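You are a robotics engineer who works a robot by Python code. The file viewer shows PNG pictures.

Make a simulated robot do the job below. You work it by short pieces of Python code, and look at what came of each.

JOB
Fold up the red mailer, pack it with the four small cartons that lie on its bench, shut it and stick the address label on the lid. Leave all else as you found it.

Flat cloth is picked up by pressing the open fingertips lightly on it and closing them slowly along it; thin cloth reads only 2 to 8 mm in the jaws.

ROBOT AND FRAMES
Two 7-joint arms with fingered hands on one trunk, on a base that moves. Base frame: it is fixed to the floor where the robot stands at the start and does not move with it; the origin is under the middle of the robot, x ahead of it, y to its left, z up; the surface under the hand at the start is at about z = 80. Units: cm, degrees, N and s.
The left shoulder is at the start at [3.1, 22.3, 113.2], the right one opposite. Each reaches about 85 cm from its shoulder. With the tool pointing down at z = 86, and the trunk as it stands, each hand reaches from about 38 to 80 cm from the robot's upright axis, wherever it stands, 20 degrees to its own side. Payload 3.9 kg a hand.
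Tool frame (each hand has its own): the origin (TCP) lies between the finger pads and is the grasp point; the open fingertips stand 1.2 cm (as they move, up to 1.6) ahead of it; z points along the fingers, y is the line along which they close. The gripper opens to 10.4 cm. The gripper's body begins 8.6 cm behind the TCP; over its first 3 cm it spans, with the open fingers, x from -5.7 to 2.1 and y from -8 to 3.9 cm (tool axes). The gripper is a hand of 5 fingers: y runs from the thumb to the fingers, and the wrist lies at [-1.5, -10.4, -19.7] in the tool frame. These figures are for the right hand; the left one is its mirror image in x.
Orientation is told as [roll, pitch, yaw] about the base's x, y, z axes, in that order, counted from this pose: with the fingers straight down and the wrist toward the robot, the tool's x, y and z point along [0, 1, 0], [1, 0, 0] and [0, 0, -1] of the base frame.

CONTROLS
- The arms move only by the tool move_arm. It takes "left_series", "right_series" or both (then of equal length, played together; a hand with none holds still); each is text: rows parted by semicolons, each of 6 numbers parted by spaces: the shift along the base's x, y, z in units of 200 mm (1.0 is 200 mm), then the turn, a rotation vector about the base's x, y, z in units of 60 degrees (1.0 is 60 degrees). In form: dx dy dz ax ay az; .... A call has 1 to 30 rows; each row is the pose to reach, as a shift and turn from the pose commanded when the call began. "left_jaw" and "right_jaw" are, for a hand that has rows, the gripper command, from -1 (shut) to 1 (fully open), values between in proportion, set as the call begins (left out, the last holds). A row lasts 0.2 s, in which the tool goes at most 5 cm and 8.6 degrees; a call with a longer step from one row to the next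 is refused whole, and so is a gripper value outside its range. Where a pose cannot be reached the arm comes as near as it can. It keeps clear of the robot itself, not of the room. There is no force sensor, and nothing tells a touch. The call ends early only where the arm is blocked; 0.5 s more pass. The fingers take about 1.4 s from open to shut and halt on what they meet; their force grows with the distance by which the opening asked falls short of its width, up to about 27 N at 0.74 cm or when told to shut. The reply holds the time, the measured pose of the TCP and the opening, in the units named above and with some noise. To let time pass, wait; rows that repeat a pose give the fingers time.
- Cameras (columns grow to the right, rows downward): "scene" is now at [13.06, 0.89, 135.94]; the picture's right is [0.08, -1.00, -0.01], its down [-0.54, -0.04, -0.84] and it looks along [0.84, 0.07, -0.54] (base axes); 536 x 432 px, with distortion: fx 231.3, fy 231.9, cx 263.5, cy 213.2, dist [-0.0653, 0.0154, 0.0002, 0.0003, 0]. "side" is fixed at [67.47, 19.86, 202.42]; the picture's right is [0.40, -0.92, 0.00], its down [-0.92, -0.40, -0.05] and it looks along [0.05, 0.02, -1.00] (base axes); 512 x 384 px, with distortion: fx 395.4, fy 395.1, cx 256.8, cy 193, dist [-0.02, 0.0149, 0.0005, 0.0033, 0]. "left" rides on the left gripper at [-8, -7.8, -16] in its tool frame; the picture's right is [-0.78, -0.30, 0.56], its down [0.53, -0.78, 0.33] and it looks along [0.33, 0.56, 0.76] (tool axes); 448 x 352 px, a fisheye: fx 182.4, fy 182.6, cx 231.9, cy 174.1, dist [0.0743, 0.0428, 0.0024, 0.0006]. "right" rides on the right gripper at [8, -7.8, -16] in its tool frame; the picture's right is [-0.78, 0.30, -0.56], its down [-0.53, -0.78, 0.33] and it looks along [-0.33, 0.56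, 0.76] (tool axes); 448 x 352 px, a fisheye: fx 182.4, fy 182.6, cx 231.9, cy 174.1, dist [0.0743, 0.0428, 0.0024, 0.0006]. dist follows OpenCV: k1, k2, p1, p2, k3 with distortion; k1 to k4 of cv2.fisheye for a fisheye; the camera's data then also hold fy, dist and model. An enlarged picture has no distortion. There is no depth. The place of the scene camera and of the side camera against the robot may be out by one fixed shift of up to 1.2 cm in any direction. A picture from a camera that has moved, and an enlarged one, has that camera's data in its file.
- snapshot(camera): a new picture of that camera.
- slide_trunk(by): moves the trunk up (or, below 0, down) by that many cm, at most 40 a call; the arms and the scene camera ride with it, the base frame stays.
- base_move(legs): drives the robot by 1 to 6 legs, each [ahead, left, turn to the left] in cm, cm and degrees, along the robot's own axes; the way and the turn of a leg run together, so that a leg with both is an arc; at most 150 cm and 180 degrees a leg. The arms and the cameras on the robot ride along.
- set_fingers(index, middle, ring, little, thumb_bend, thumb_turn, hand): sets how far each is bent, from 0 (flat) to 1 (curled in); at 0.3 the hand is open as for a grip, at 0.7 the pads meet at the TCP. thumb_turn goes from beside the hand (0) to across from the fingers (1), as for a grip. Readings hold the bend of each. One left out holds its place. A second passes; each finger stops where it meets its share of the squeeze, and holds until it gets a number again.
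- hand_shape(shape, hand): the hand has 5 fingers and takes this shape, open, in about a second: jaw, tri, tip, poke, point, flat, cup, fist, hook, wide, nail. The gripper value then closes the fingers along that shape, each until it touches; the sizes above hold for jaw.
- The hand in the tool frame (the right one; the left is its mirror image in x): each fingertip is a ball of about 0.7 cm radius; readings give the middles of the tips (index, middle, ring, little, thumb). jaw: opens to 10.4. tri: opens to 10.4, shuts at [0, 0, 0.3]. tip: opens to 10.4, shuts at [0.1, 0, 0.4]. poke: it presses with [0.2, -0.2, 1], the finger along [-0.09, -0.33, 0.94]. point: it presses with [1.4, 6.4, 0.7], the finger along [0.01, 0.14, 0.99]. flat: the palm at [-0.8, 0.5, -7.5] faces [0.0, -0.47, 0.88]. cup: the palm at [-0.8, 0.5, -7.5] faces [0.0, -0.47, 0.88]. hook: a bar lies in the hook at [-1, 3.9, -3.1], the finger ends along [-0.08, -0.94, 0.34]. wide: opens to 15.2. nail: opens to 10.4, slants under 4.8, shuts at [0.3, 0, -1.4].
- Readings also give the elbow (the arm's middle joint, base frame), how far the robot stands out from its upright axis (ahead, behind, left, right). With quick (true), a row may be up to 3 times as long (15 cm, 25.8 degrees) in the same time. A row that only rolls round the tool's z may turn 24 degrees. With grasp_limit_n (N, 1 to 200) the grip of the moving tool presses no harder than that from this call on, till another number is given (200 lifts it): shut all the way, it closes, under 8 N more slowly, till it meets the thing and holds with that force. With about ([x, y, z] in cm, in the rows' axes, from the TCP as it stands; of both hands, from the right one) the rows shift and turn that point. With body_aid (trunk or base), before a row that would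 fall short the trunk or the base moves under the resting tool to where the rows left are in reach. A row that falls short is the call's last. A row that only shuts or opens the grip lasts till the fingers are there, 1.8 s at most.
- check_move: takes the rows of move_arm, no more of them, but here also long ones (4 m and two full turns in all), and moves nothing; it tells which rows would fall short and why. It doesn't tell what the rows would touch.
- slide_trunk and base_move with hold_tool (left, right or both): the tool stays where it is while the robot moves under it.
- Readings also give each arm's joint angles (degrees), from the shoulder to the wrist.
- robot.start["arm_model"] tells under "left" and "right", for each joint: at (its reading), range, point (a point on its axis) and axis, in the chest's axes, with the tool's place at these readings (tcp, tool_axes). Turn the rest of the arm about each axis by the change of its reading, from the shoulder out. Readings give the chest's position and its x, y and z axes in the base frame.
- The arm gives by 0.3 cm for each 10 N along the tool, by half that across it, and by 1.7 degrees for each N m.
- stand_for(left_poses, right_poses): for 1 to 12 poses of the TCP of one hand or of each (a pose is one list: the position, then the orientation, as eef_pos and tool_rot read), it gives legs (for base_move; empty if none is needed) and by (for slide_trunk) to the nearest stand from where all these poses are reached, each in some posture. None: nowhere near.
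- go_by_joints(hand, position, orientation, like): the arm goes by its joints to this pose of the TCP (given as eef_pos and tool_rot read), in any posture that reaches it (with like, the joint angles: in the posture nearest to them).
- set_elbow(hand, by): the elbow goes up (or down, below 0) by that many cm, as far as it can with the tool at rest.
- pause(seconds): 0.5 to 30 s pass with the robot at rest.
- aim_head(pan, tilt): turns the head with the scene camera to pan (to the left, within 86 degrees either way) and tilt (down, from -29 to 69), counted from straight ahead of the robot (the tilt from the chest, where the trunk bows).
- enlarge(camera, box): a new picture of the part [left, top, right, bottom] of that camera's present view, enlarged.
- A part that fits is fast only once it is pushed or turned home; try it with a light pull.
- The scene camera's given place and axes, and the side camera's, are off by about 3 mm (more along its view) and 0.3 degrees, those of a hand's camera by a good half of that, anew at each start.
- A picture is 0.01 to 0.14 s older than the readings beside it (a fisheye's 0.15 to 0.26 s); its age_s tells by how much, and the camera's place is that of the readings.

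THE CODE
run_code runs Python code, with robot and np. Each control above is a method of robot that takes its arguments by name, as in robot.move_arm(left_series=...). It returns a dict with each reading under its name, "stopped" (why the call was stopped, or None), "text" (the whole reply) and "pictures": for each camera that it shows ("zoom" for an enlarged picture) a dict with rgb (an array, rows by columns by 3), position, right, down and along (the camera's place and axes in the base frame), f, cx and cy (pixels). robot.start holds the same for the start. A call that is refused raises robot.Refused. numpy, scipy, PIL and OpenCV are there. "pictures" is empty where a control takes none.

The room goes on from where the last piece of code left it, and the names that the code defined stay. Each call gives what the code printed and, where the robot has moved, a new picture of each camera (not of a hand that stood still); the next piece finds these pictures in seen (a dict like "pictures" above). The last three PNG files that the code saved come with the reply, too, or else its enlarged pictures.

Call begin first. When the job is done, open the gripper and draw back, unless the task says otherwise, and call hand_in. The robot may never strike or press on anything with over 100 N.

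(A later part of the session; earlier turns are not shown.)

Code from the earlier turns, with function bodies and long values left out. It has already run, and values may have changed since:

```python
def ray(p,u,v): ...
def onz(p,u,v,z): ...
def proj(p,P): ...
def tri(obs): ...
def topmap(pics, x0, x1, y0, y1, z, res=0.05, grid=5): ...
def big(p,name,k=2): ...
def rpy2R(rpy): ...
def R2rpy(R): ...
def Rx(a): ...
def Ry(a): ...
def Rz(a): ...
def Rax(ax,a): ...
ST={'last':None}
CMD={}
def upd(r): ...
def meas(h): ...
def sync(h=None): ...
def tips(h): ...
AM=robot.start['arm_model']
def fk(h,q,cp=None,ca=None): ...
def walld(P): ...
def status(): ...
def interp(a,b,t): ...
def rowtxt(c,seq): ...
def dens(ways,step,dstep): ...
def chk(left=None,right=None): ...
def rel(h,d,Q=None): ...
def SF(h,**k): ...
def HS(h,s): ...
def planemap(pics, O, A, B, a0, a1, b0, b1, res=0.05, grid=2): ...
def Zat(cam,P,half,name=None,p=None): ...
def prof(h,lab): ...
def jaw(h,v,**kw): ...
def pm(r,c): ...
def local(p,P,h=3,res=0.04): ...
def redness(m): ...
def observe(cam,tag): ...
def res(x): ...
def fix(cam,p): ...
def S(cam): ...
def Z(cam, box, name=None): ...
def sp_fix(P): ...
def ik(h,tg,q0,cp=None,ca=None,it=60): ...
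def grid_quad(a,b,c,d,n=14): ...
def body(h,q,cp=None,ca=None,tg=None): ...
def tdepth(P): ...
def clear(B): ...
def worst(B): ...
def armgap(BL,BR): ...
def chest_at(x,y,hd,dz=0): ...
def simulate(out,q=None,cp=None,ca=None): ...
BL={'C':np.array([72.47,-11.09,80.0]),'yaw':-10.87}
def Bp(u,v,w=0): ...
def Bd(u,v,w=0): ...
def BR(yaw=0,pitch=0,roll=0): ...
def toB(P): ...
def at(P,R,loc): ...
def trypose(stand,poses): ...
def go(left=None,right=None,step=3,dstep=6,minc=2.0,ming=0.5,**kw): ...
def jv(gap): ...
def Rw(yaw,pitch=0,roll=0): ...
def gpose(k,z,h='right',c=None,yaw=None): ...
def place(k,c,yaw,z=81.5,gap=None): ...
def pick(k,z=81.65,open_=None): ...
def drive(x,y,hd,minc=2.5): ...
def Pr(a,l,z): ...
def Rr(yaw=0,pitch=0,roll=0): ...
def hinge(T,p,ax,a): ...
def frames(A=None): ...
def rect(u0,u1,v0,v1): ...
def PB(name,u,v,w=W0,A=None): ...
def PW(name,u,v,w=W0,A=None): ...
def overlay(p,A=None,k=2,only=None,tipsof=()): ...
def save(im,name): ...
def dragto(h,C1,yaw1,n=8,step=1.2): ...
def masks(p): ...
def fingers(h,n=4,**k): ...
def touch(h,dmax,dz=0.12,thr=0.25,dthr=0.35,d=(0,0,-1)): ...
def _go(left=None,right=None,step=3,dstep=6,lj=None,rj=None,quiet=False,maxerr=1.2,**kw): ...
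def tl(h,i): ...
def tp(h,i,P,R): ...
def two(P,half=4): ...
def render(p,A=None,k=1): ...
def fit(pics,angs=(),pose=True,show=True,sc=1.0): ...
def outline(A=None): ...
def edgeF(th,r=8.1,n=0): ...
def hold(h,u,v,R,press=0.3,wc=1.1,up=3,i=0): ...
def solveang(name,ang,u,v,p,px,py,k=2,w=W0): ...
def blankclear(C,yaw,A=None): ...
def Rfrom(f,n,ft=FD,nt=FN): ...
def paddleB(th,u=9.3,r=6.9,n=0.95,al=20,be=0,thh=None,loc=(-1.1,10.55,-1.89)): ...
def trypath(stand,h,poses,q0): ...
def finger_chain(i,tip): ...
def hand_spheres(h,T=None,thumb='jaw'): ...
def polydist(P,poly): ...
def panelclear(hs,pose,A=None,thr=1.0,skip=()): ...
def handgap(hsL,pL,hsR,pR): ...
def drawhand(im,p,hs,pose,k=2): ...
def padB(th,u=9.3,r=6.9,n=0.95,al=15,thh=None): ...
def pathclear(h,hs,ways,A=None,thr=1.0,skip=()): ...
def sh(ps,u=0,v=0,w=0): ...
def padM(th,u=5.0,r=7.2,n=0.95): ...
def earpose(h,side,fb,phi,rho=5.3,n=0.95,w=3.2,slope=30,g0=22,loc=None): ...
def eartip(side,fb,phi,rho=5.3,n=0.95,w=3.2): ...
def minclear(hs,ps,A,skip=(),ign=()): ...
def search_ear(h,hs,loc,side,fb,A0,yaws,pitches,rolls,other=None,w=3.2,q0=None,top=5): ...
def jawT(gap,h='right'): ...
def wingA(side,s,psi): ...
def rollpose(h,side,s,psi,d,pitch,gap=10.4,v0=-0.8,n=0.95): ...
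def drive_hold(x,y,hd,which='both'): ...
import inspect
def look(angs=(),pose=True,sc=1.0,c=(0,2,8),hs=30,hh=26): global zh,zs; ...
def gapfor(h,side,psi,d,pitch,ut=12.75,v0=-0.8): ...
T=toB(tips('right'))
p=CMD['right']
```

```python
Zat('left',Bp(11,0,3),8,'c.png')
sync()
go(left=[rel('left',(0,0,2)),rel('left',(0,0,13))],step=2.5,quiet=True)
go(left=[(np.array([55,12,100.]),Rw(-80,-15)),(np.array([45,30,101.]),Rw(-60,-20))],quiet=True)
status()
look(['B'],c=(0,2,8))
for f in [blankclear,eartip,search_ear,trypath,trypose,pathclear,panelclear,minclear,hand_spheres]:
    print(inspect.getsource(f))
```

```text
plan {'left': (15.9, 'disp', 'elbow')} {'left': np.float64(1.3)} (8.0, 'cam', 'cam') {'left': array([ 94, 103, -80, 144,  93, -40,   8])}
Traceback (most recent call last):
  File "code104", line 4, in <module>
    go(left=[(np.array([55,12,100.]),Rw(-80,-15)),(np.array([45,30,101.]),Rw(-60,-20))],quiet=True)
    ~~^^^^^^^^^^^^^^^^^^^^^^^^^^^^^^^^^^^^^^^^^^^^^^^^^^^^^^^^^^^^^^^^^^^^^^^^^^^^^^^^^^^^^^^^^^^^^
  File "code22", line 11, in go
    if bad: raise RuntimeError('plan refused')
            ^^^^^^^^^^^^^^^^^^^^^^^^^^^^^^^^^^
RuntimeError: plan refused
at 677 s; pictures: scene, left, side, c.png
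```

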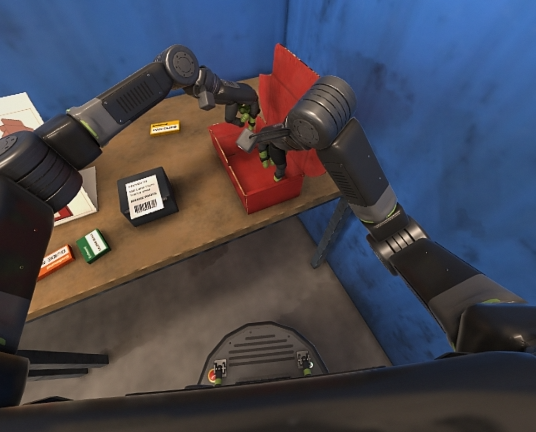

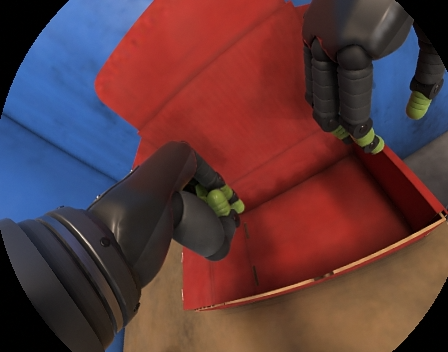

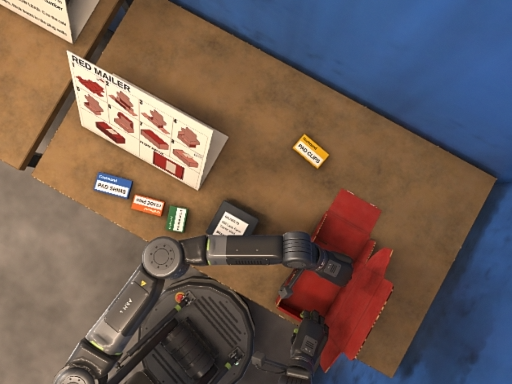

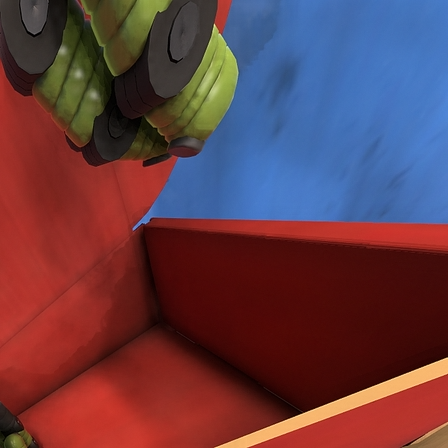

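```python
status()
look(['B'],c=(0,2,8))
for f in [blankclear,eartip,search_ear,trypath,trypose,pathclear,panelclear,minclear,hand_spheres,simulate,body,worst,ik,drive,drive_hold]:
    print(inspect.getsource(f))
```

```text
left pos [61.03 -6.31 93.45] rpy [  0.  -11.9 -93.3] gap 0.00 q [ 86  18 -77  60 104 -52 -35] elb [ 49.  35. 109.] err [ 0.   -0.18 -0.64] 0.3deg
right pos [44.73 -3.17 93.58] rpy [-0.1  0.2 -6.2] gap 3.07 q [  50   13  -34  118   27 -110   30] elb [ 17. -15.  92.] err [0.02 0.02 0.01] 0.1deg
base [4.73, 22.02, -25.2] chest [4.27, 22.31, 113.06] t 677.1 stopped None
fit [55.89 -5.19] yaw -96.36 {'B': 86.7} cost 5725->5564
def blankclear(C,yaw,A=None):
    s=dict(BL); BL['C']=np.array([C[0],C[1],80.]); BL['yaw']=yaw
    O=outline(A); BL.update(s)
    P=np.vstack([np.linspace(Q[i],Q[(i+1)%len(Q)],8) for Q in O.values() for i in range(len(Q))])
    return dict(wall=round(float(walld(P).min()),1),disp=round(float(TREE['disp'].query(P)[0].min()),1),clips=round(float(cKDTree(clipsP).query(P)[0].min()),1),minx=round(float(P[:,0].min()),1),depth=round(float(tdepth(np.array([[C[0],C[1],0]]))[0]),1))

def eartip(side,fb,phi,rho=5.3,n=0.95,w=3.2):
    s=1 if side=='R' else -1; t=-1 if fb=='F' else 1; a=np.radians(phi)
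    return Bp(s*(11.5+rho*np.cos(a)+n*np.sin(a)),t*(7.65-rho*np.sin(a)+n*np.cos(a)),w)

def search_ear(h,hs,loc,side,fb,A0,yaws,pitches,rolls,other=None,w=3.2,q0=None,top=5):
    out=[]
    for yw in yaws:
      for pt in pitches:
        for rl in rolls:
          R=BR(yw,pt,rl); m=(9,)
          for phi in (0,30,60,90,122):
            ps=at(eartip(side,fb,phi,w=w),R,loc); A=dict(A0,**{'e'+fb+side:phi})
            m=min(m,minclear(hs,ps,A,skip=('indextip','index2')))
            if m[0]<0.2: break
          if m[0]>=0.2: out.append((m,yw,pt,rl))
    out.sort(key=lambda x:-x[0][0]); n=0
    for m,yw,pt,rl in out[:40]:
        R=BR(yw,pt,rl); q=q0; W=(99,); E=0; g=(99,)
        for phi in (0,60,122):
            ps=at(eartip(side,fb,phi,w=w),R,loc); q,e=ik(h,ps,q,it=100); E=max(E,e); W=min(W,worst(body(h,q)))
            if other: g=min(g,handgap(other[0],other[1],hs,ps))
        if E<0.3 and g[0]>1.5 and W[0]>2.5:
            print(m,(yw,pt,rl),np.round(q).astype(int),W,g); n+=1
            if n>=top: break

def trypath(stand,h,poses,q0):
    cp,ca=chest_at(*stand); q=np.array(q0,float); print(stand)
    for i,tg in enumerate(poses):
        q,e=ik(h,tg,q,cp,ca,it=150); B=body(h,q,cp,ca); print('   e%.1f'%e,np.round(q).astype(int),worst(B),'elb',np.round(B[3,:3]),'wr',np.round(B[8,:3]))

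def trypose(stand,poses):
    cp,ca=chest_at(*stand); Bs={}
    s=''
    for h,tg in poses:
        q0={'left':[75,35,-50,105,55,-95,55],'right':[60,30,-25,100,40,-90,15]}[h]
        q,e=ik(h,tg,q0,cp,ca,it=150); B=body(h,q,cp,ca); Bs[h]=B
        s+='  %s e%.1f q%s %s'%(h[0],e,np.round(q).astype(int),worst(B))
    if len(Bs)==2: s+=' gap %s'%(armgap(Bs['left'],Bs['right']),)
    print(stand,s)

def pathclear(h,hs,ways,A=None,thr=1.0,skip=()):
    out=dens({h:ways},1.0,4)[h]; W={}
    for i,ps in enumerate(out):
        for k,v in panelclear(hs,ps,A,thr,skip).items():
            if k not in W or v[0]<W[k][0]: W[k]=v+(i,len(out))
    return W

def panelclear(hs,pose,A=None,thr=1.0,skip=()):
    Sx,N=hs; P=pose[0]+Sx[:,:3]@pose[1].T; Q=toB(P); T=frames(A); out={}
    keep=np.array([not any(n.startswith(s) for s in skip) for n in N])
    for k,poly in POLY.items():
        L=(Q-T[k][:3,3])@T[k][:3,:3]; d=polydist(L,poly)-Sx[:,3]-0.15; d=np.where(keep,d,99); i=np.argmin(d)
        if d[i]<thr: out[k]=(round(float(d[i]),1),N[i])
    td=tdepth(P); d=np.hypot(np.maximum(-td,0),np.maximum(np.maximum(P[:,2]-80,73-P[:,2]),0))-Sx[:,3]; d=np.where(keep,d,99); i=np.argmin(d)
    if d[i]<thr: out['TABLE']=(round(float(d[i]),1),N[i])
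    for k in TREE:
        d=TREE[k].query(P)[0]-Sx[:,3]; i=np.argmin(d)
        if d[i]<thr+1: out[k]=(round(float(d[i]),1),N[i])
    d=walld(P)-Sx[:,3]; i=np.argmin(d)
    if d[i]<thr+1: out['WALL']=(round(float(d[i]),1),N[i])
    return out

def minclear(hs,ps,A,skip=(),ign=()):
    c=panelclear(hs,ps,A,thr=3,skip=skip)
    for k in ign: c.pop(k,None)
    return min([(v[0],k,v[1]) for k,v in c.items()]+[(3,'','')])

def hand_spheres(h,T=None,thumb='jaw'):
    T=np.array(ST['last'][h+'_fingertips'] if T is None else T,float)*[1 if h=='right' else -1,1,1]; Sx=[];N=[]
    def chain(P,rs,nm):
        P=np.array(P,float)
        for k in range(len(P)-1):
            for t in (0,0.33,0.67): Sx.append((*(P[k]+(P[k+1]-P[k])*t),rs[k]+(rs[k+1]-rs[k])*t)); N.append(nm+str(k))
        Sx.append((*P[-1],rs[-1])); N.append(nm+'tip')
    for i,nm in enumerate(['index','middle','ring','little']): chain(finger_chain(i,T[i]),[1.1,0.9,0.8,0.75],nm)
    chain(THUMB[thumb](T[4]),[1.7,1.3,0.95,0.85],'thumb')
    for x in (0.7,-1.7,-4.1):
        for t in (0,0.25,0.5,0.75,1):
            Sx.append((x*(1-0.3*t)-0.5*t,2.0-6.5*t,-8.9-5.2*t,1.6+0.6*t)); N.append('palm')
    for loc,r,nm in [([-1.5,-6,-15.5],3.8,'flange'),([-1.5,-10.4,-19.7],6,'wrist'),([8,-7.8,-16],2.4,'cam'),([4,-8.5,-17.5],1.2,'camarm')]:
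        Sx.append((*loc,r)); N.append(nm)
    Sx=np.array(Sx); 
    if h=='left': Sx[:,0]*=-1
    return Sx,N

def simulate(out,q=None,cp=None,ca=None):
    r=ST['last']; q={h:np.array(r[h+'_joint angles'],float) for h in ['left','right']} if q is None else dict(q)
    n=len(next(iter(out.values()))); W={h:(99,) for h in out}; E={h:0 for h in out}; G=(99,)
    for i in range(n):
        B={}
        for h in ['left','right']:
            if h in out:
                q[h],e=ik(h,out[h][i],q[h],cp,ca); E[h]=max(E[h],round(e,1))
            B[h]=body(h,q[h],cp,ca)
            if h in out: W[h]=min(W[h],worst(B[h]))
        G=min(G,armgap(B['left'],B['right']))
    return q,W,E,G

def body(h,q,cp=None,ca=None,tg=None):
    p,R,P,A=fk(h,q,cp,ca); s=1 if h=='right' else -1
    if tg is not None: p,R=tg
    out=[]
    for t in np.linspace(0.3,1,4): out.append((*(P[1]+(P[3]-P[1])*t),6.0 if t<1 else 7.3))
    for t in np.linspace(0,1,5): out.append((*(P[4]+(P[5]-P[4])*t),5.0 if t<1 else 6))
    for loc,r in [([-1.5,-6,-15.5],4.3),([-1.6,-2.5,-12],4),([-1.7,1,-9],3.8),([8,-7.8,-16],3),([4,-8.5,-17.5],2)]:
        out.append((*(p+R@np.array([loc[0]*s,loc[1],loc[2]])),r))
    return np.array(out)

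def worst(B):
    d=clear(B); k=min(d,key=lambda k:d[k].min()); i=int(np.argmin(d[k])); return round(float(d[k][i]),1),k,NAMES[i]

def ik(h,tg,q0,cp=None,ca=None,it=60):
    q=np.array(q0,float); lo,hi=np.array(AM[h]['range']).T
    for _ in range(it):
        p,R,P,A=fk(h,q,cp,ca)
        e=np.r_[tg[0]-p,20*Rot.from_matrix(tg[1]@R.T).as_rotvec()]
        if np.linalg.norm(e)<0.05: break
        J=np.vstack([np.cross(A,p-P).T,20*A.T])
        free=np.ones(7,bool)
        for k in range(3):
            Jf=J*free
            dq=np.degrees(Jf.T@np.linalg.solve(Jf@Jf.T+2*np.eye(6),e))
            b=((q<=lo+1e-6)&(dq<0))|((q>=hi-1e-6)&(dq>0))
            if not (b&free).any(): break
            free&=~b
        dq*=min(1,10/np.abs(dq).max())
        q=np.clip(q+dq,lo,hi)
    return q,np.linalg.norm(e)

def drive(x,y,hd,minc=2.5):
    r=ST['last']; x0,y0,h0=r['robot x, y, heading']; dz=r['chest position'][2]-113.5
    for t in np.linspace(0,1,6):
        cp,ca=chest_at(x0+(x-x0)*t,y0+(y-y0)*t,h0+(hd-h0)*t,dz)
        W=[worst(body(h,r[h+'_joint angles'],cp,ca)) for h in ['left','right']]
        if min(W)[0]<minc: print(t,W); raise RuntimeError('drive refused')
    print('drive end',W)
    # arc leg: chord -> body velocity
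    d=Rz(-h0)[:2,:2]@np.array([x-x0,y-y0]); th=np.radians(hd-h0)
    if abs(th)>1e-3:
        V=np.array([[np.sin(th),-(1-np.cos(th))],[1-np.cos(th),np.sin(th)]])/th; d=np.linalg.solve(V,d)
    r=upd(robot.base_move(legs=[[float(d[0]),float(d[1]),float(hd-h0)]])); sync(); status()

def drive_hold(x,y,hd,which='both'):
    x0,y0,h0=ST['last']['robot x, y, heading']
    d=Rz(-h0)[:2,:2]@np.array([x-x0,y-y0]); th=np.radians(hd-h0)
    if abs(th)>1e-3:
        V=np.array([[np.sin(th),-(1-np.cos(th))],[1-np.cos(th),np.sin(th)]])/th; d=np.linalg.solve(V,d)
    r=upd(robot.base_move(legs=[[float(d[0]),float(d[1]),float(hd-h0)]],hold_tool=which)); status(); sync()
at 677 s; pictures: a.png, b.png
```

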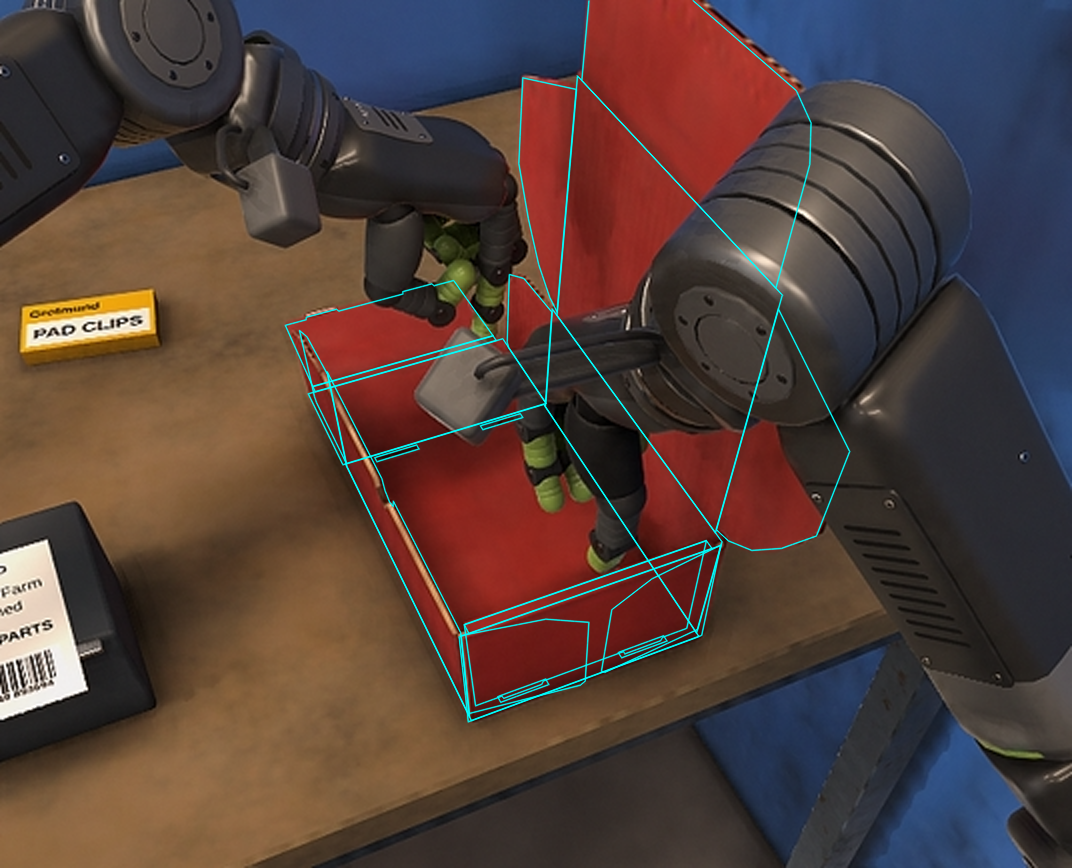

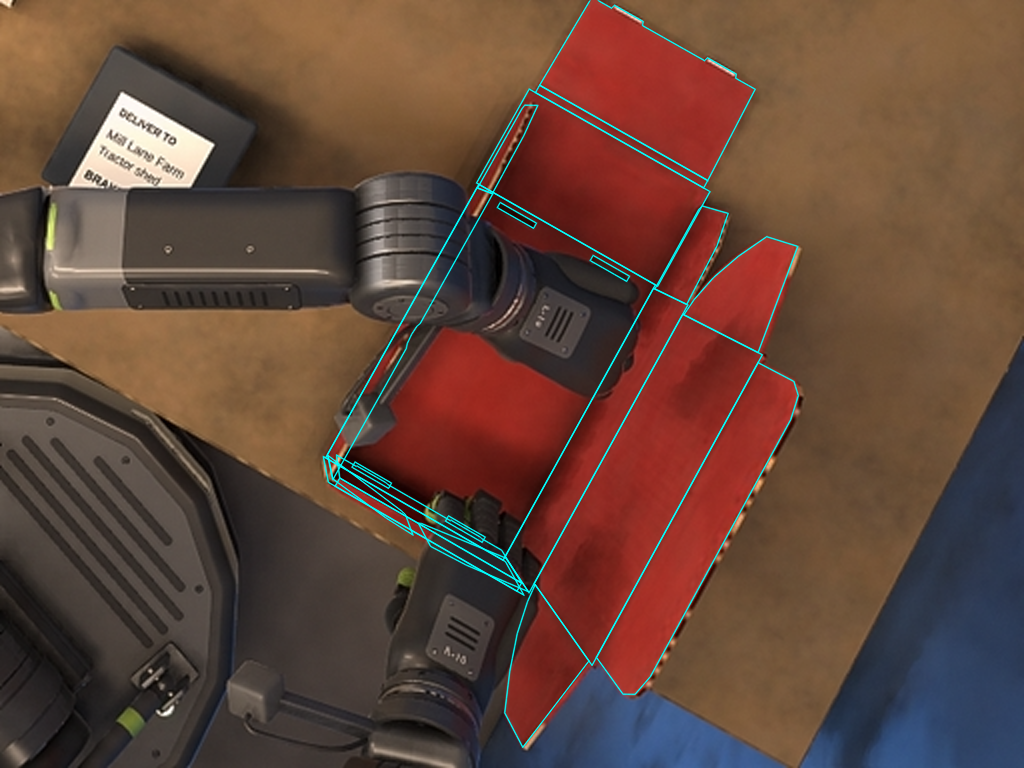

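```python
sync()
print(AM['right']['range'],AM['left']['range'])
def withBL(C,yaw,f):
    s=dict(BL); BL['C']=np.array([C[0],C[1],80.]); BL['yaw']=yaw
    try: return f()
    finally: BL.update(s)
PATH1=[((55.9,-5.2),-96.4),((56.5,-9),-85),((57,-13),-70),((57,-15),-55),((57,-16),-42)]
PATH2=[((57,-16),-42),((57,-16),-20),((56.5,-16),0),((55,-15),15),((54,-12),30),((53,-8),40),((53,-5),48)]
for C,y in PATH1+PATH2: print(C,y,blankclear(C,y))
gR=lambda:(Bp(11.5,-0.8,4.6),BR(90,-4))
gF=lambda:(Bp(1.5,-7.65,4.0),BR(0,-4))
r=ST['last']
trypath((4.73,22.02,-25.2),'right',[withBL(C,y,gR) for C,y in PATH1],r['right_joint angles'])
trypath((4.73,22.02,-25.2),'right',[withBL(C,y,gF) for C,y in PATH2],r['right_joint angles'])
trypath((4.73,22.02,-25.2),'left',[(np.array([60,8,100.]),Rw(-80,-15)),(np.array([60,22,100.]),Rw(-60,-18)),(np.array([56,28,98.]),Rw(-45,-20))],r['left_joint angles'])
```

```text
[[-66.0, 170.0], [-23.0, 147.0], [-147.0, 147.0], [2.0, 144.0], [-164.0, 164.0], [-115.0, 115.0], [-172.0, 172.0]] [[-66.0, 170.0], [-23.0, 147.0], [-147.0, 147.0], [2.0, 144.0], [-164.0, 164.0], [-115.0, 115.0], [-172.0, 172.0]]
(55.9, -5.2) -96.4 {'wall': 29.4, 'disp': 16.0, 'clips': 9.6, 'minx': 37.1, 'depth': 14.2}
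(56.5, -9) -85 {'wall': 23.6, 'disp': 18.2, 'clips': 8.1, 'minx': 39.4, 'depth': 15.1}
(57, -13) -70 {'wall': 15.9, 'disp': 18.1, 'clips': 7.7, 'minx': 43.1, 'depth': 16.0}
(57, -15) -55 {'wall': 11.2, 'disp': 14.6, 'clips': 9.5, 'minx': 42.8, 'depth': 16.2}
(57, -16) -42 {'wall': 8.9, 'disp': 9.3, 'clips': 9.5, 'minx': 43.3, 'depth': 16.2}
(57, -16) -42 {'wall': 8.9, 'disp': 9.3, 'clips': 9.5, 'minx': 43.3, 'depth': 16.2}
(57, -16) -20 {'wall': 9.0, 'disp': 5.3, 'clips': 14.1, 'minx': 45.6, 'depth': 16.2}
(56.5, -16) 0 {'wall': 11.5, 'disp': 5.6, 'clips': 23.5, 'minx': 48.6, 'depth': 15.7}
(55, -15) 15 {'wall': 15.6, 'disp': 4.6, 'clips': 29.5, 'minx': 40.8, 'depth': 14.2}
(54, -12) 30 {'wall': 18.2, 'disp': 6.7, 'clips': 31.4, 'minx': 33.6, 'depth': 12.9}
(53, -8) 40 {'wall': 22.3, 'disp': 8.9, 'clips': 28.9, 'minx': 29.2, 'depth': 11.5}
(53, -5) 48 {'wall': 25.9, 'disp': 9.1, 'clips': 25.4, 'minx': 27.1, 'depth': 11.3}
(4.73, 22.02, -25.2)
   e0.0 [ 36  18 -39 118  18 -91  30] (9.8, 'table', 'h2') elb [ 10. -15.  87.] wr [ 33.  -3. 104.]
   e0.0 [ 37  27 -32 112  36 -81  13] (9.8, 'table', 'h2') elb [  8. -20.  89.] wr [ 33. -12. 104.]
   e0.0 [ 42  34 -29  98  58 -74 -13] (9.6, 'wall', 'elbow') elb [  7. -23.  92.] wr [ 35. -22. 104.]
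   e0.0 [ 50  34 -29  80  73 -78 -40] (8.0, 'wall', 'wrist') elb [ 10. -24.  95.] wr [ 38. -29. 104.]
   e0.0 [ 59  30 -31  61  80 -85 -62] (3.6, 'wall', 'wrist') elb [ 14. -24.  98.] wr [ 42. -34. 104.]
(4.73, 22.02, -25.2)
   e0.0 [ 43  12 -38  99   0 -97  51] (9.2, 'table', 'h2') elb [ 15. -14.  89.] wr [ 41.  -5. 103.]
   e0.0 [ 41  22 -34 102  19 -84  31] (9.2, 'table', 'h2') elb [ 11. -18.  90.] wr [ 38. -12. 103.]
   e0.0 [ 43  30 -31  97  40 -74   8] (9.3, 'table', 'h2') elb [  9. -22.  92.] wr [ 37. -19. 103.]
   e0.0 [ 45  33 -31  92  56 -71 -11] (9.2, 'table', 'h2') elb [  8. -23.  93.] wr [ 37. -23. 103.]
   e0.0 [ 48  32 -32  87  67 -74 -28] (9.2, 'table', 'h2') elb [ 10. -23.  94.] wr [ 39. -24. 103.]
   e0.0 [ 50  30 -34  85  71 -76 -36] (9.2, 'table', 'h2') elb [ 11. -23.  94.] wr [ 40. -23. 103.]
   e0.0 [ 52  27 -36  82  74 -79 -42] (9.2, 'table', 'h2') elb [ 13. -22.  94.] wr [ 42. -21. 103.]
(4.73, 22.02, -25.2)
   e0.0 [ 91  47 -79  95  96 -47 -10] (19.5, 'disp', 'h2') elb [ 48.  51. 112.] wr [ 59.  23. 116.]
   e0.0 [ 90  73 -81 117  81 -41  13] (17.8, 'disp', 'h2') elb [ 40.  64. 113.] wr [ 53.  37. 116.]
   e0.0 [ 86  88 -82 134  55 -42  43] (15.7, 'disp', 'h2') elb [ 34.  69. 113.] wr [ 45.  41. 113.]
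at 677 s; pictures: none, as the robot has not moved
```

```python
go(left=[(np.array([60,8,100.]),Rw(-80,-15)),(np.array([60,22,100.]),Rw(-60,-18))],quiet=True)
trypath((4.73,22.02,-25.2),'right',[withBL((57,-14),-60,gF)],ST['last']['right_joint angles'])
go(right=[sh(gR(),0,0,5),gR()],step=1.5,quiet=True)
jaw('right',-1,grasp_limit_n=15); upd(robot.pause(seconds=0.6))
print(toB(tips('right')),ST['last']['right_finger_gap'])
look([],c=(0,2,8))
dragto('right',(56.5,-9),-85,n=3)
dragto('right',(57,-14),-60,n=6)
status()
look(['B'],c=(0,2,8))
```

```text
(4.73, 22.02, -25.2)
   e0.0 [  47    1  -42   89  -11 -108   67] (9.2, 'table', 'h2') elb [19. -9. 90.] wr [ 45.   1. 103.]
[[10.9  -1.21  4.45]
 [10.99  0.21  4.53]
 [11.16  2.08  4.95]
 [11.26  3.42  6.2 ]
 [12.85 -0.84  4.5 ]] 0.52
fit [55.07 -6.56] yaw -103.14 {} cost 26333->5009
plan {'right': (9.8, 'table', 'h2')} {'right': 0} (23.4, 'cam', 'cam') {'right': array([ 39,  28, -32, 110,  42, -79,   6])}
left pos [ 59.81  21.85 100.18] rpy [  0.3 -18.1 -60.1] gap 0.00 q [ 88  73 -77 117  80 -42  14] elb [ 41.  64. 112.] err [-0.19 -0.15  0.18] 0.3deg
right pos [45.33 -8.93 84.81] rpy [ 0.3 -4.  11.8] gap 0.53 q [ 38  28 -32 110  42 -80   6] elb [  8. -20.  89.] err [-0.11  0.08  0.21] 0.3deg
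base [4.73, 22.02, -25.2] chest [4.04, 22.43, 113.26] t 686.4 stopped None
  clearance right (10.0, 'table', 'h2')
plan {'right': (9.5, 'wall', 'elbow')} {'right': 0} (32.3, 'cam', 'cam') {'right': array([ 49,  33, -29,  83,  72, -79, -38])}
left pos [ 59.82  21.82 100.18] rpy [  0.3 -18.1 -60.1] gap 0.00 q [ 88  73 -77 117  80 -42  14] elb [ 41.  64. 112.] err [-0.18 -0.18  0.18] 0.3deg
right pos [ 46.71 -18.73  84.84] rpy [ 0.3 -4.  36.7] gap 0.49 q [ 48  33 -28  84  72 -80 -38] elb [ 10. -24.  94.] err [-0.27 -0.05  0.24] 0.3deg
base [4.73, 22.02, -25.2] chest [4.04, 22.41, 113.26] t 689.2 stopped None
  clearance right (9.4, 'wall', 'elbow')
left pos [ 59.82  21.82 100.18] rpy [  0.3 -18.1 -60.1] gap 0.00 q [ 88  73 -77 117  80 -42  14] elb [ 41.  64. 112.] err [-0.18 -0.18  0.18] 0.3deg
right pos [ 46.71 -18.73  84.84] rpy [ 0.3 -4.  36.7] gap 0.49 q [ 48  33 -28  84  72 -80 -38] elb [ 10. -24.  94.] err [-0.27 -0.05  0.24] 0.3deg
base [4.73, 22.02, -25.2] chest [4.04, 22.41, 113.26] t 689.2 stopped None
fit [ 57.2  -14.07] yaw -61.41 {'B': 86.7} cost 9092->6245
at 689 s; pictures: scene, right, left, side, a.png, b.png
```

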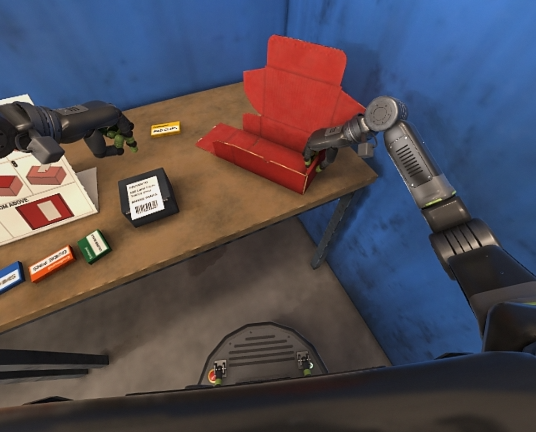

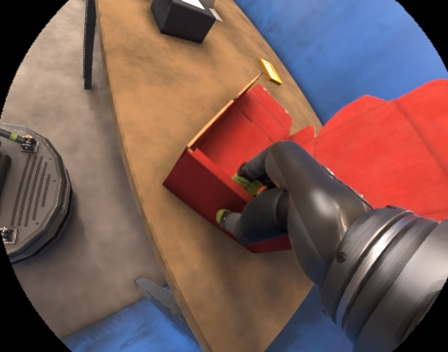

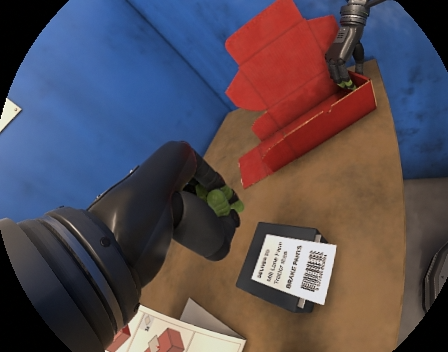

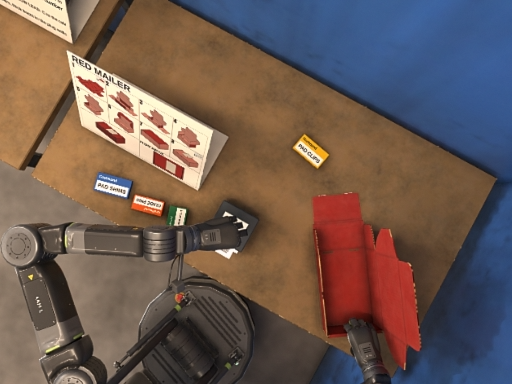

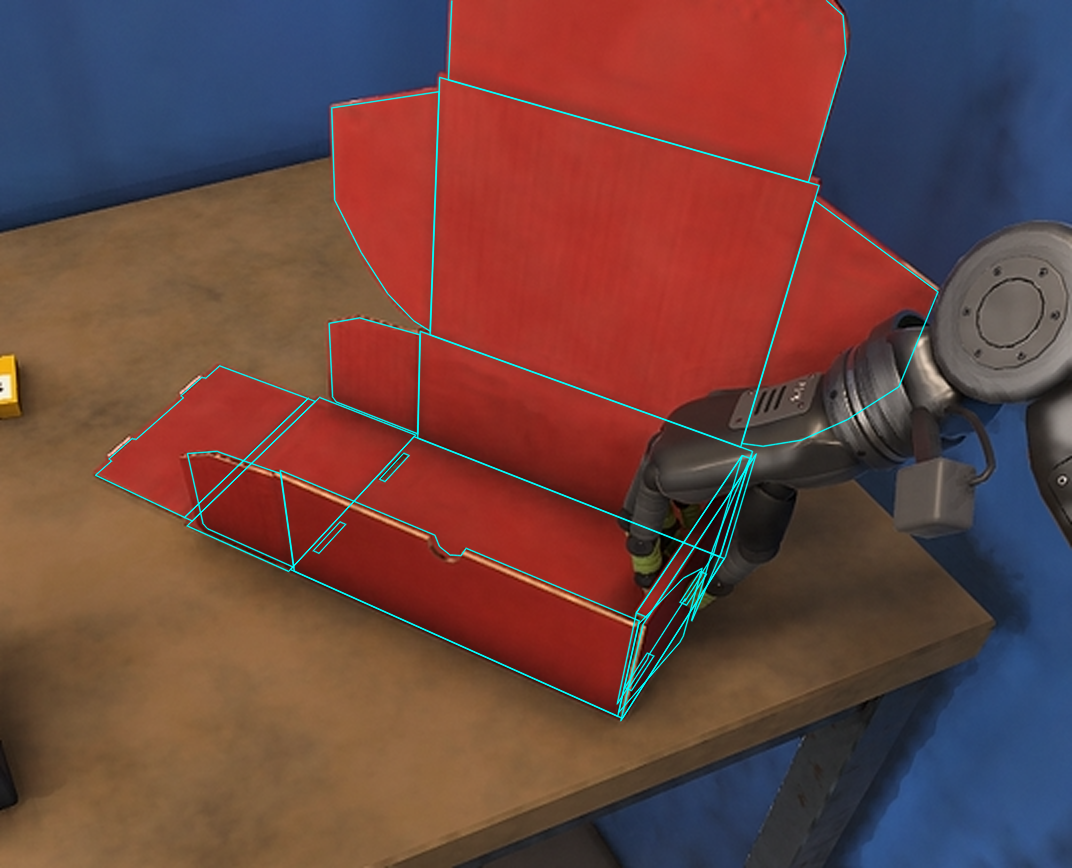

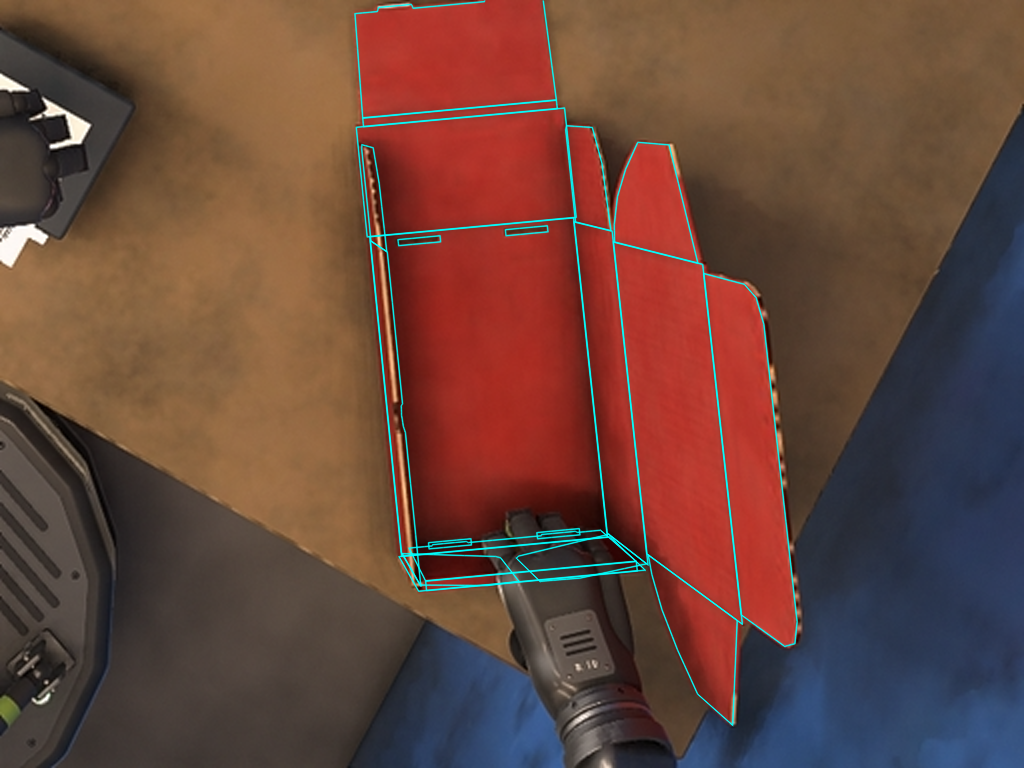

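```python
jaw('right',jv(3.4)); upd(robot.pause(seconds=0.5))
go(right=[rel('right',(0,0,3)),rel('right',(0,0,8))],step=2,quiet=True)
look([],c=(0,2,8))
hsJ3=hand_spheres('right')
gF=lambda:(Bp(1.5,-7.65,4.0),BR(0,-6))
ws=[(Bp(8,-5,13),BR(50,-8)),sh(gF(),0,0,8),gF()]
print(pathclear('right',hsJ3,ws))
go(right=ws[:2],quiet=True)
go(right=ws[2],step=1.5,quiet=True)
jaw('right',-1,grasp_limit_n=20); upd(robot.pause(seconds=0.6))
print(toB(tips('right')),ST['last']['right_finger_gap'])
look([],c=(0,2,8),sc=1.5)
```

```text
fit [ 57.24 -13.97] yaw -61.68 {} cost 5636->5549
{'F': (1.0, 'little1', 33, 34)}
[[ 1.13 -7.38  3.93]
 [ 2.63 -7.46  3.99]
 [ 4.3  -7.56  4.3 ]
 [ 5.72 -7.73  5.57]
 [ 1.48 -8.69  3.99]] 0.01
fit [ 56.36 -14.37] yaw -67.66 {} cost 21520->4452
at 702 s; pictures: scene, right, side, a.png, b.png
```

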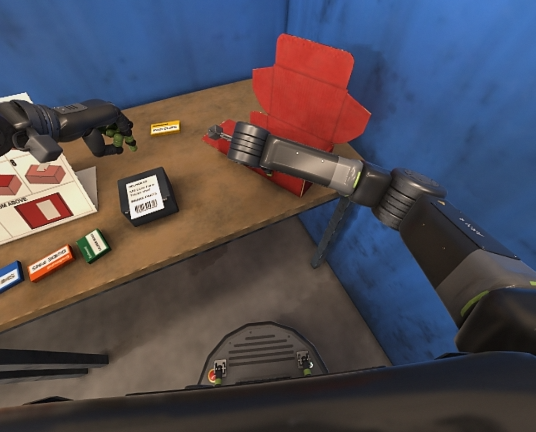

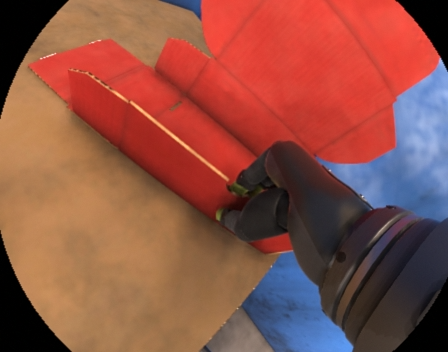

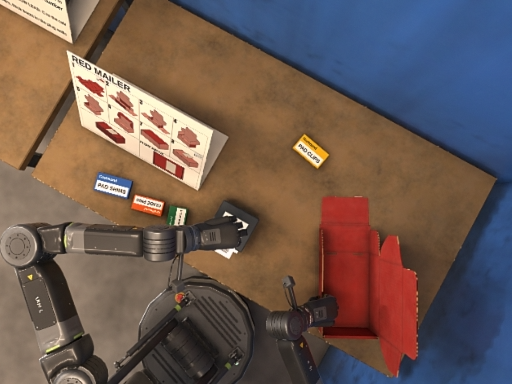

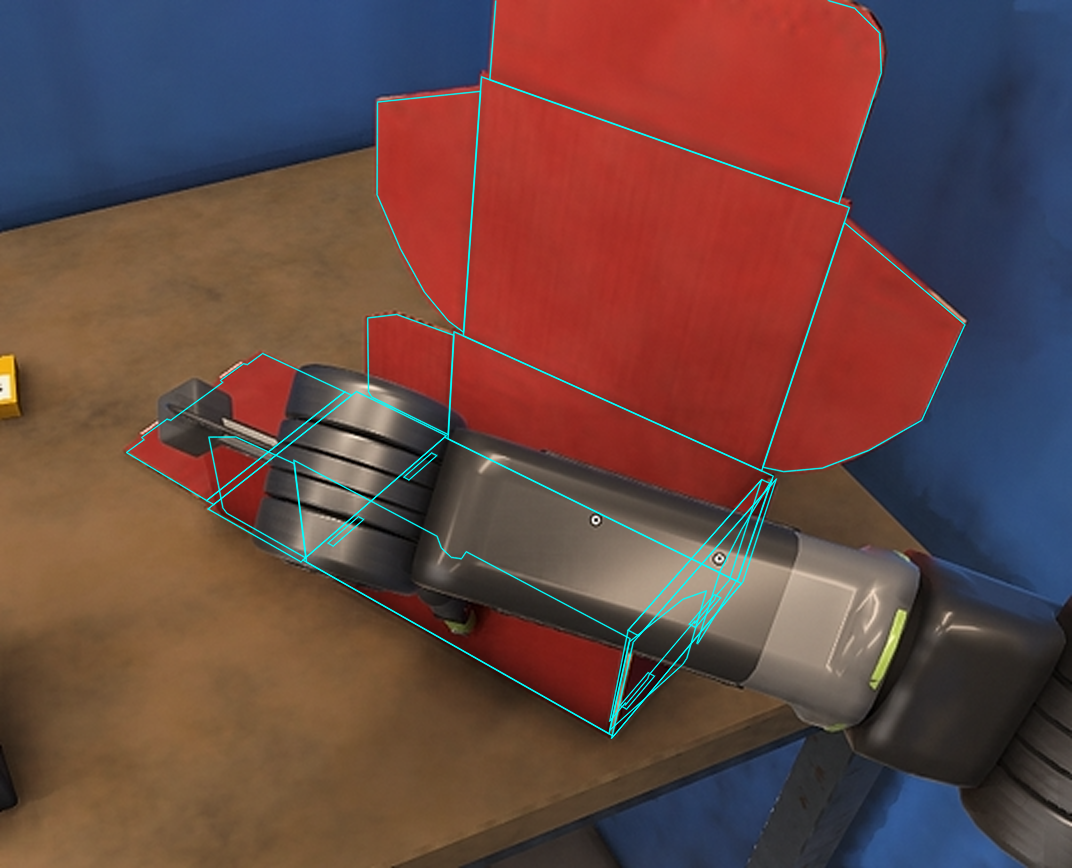

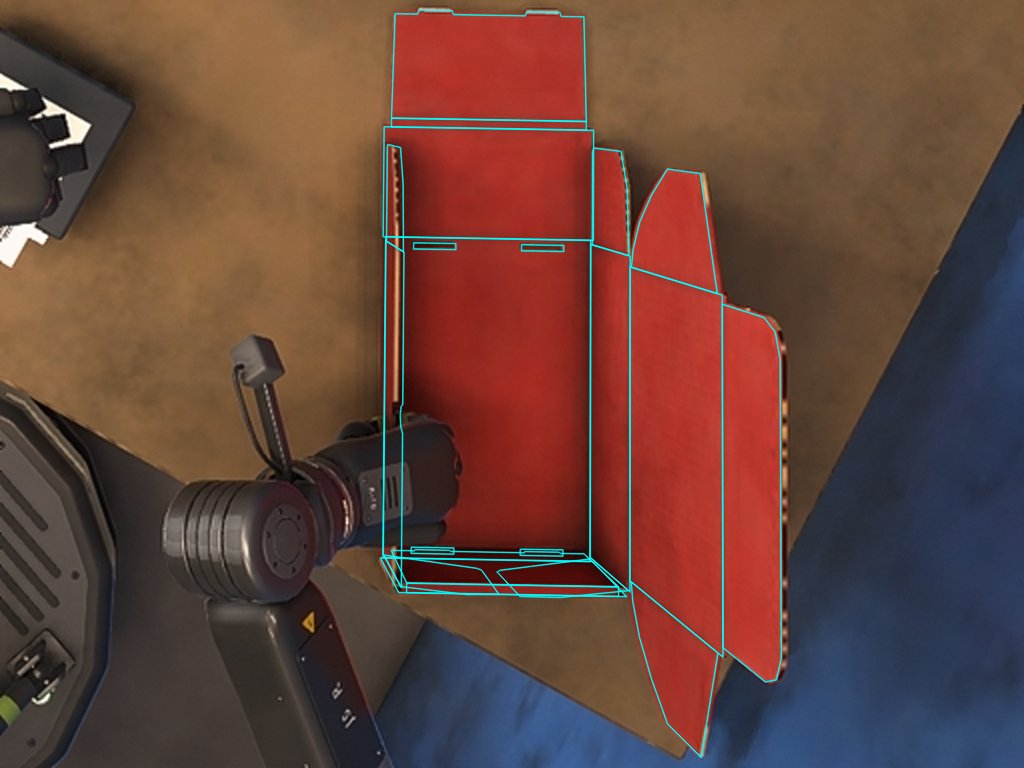

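```python
_dragto=dragto
def dragto(h,C1,yaw1,n=8,step=1.2):
    C0=BL['C'].copy(); y0=BL['yaw']; p0,Rh=CMD[h]; C1=np.array([C1[0],C1[1],80.]); ws=[]
    for t in np.linspace(0,1,n+1)[1:]:
        Q=Rz((yaw1-y0)*t); ws.append((C0+(C1-C0)*t+Q@(p0-C0),Q@Rh))
    go(**{h:ws},step=step,dstep=3,quiet=True)
    BL['C']=C1; BL['yaw']=yaw1
dragto('right',(57,-16),-42,n=5)
look([],c=(0,2,8),sc=1.5)
dragto('right',(57,-16),-15,n=5)
look([],c=(0,2,8),sc=1.5)
status()
```

```text
fit [ 56.33 -16.83] yaw -49.97 {} cost 28574->4910
fit [ 56.98 -15.34] yaw -13.14 {} cost 12413->5011
left pos [ 59.82  21.83 100.18] rpy [  0.3 -18.1 -60.1] gap 0.00 q [ 91  73 -81 118  81 -42  14] elb [ 41.  64. 113.] err [-0.18 -0.17  0.18] 0.3deg
right pos [ 49.21 -15.15  84.29] rpy [ 0.1 -6.2 -1.3] gap 0.01 q [ 70  46 -74 101  48 -54  37] elb [  9. -29. 103.] err [-0.28  0.18  0.29] 0.3deg
base [4.73, 22.02, -25.2] chest [4.23, 22.23, 113.09] t 708.4 stopped None
at 708 s; pictures: scene, right, side, a.png, b.png
```

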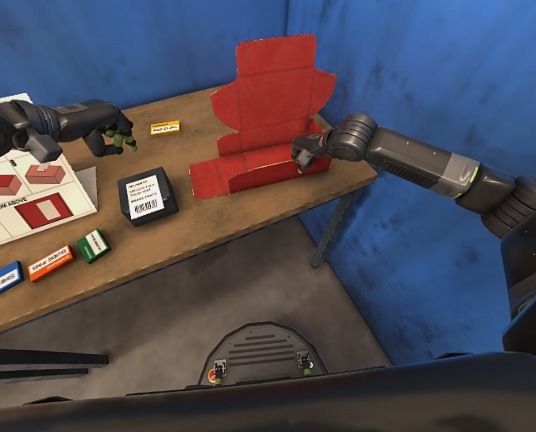

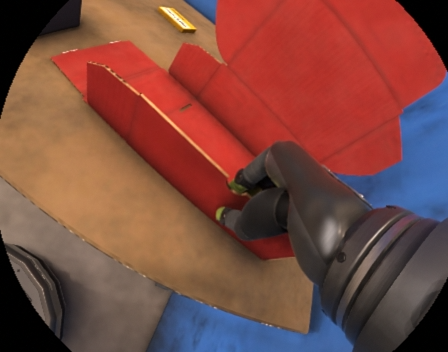

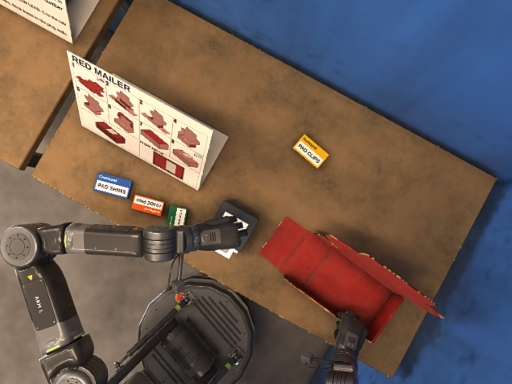

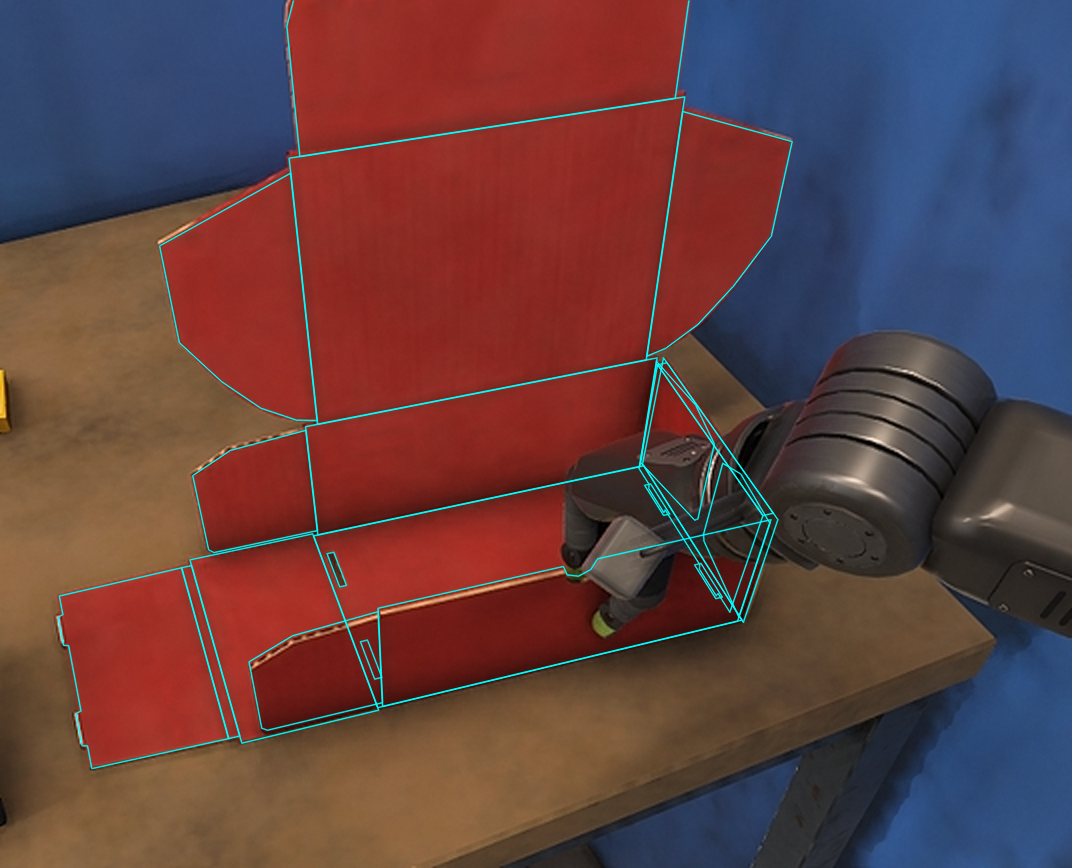

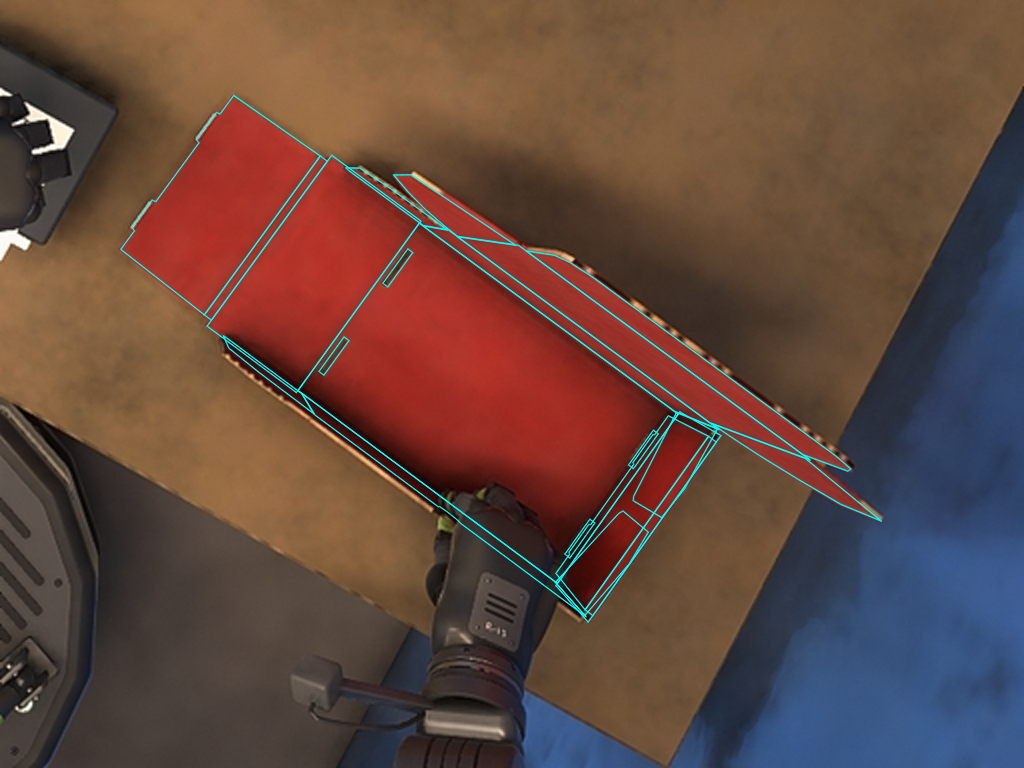

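```python
r=upd(robot.set_elbow(hand='right',by=-10)); status(); print(worst(body('right',r['right_joint angles'])))
look([],c=(0,2,8))
dragto('right',(55,-15),15,n=5)
look([],c=(0,2,8),sc=1.5); status(); print(blankclear(BL['C'],BL['yaw']),worst(body('right',ST['last']['right_joint angles'])))
```

```text
left pos [ 59.82  21.84 100.17] rpy [  0.3 -18.1 -60.1] gap 0.00 q [ 91  73 -81 118  81 -42  14] elb [ 40.  64. 112.] err [-0.18 -0.16  0.17] 0.3deg
right pos [ 49.3  -15.07  84.08] rpy [ 0.2 -6.1 -1.2] gap 0.01 q [ 46  34 -40 101  40 -70  19] elb [  9. -24.  93.] err [-0.19  0.26  0.08] 0.3deg
base [4.73, 22.02, -25.2] chest [4.25, 22.24, 113.06] t 709.8 stopped None
(9.3, 'wall', 'elbow')
fit [ 57.01 -15.35] yaw -12.71 {} cost 5484->5063
fit [ 55.22 -15.49] yaw 11.77 {} cost 12923->4725
left pos [ 59.82  21.82 100.17] rpy [  0.3 -18.1 -60.1] gap 0.00 q [ 91  73 -81 118  81 -42  14] elb [ 40.  64. 112.] err [-0.18 -0.18  0.17] 0.3deg
right pos [ 47.95 -18.44  84.27] rpy [ 0.2 -6.1 26.6] gap 0.01 q [ 50  39 -39  88  72 -66 -24] elb [  8. -26.  95.] err [-0.38  0.03  0.27] 0.2deg
base [4.73, 22.02, -25.2] chest [4.25, 22.22, 113.06] t 712.1 stopped None
{'wall': 14.4, 'disp': 4.9, 'clips': 28.5, 'minx': 42.5, 'depth': 14.4} (7.0, 'wall', 'elbow')
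at 712 s; pictures: scene, right, side, a.png, b.png
```

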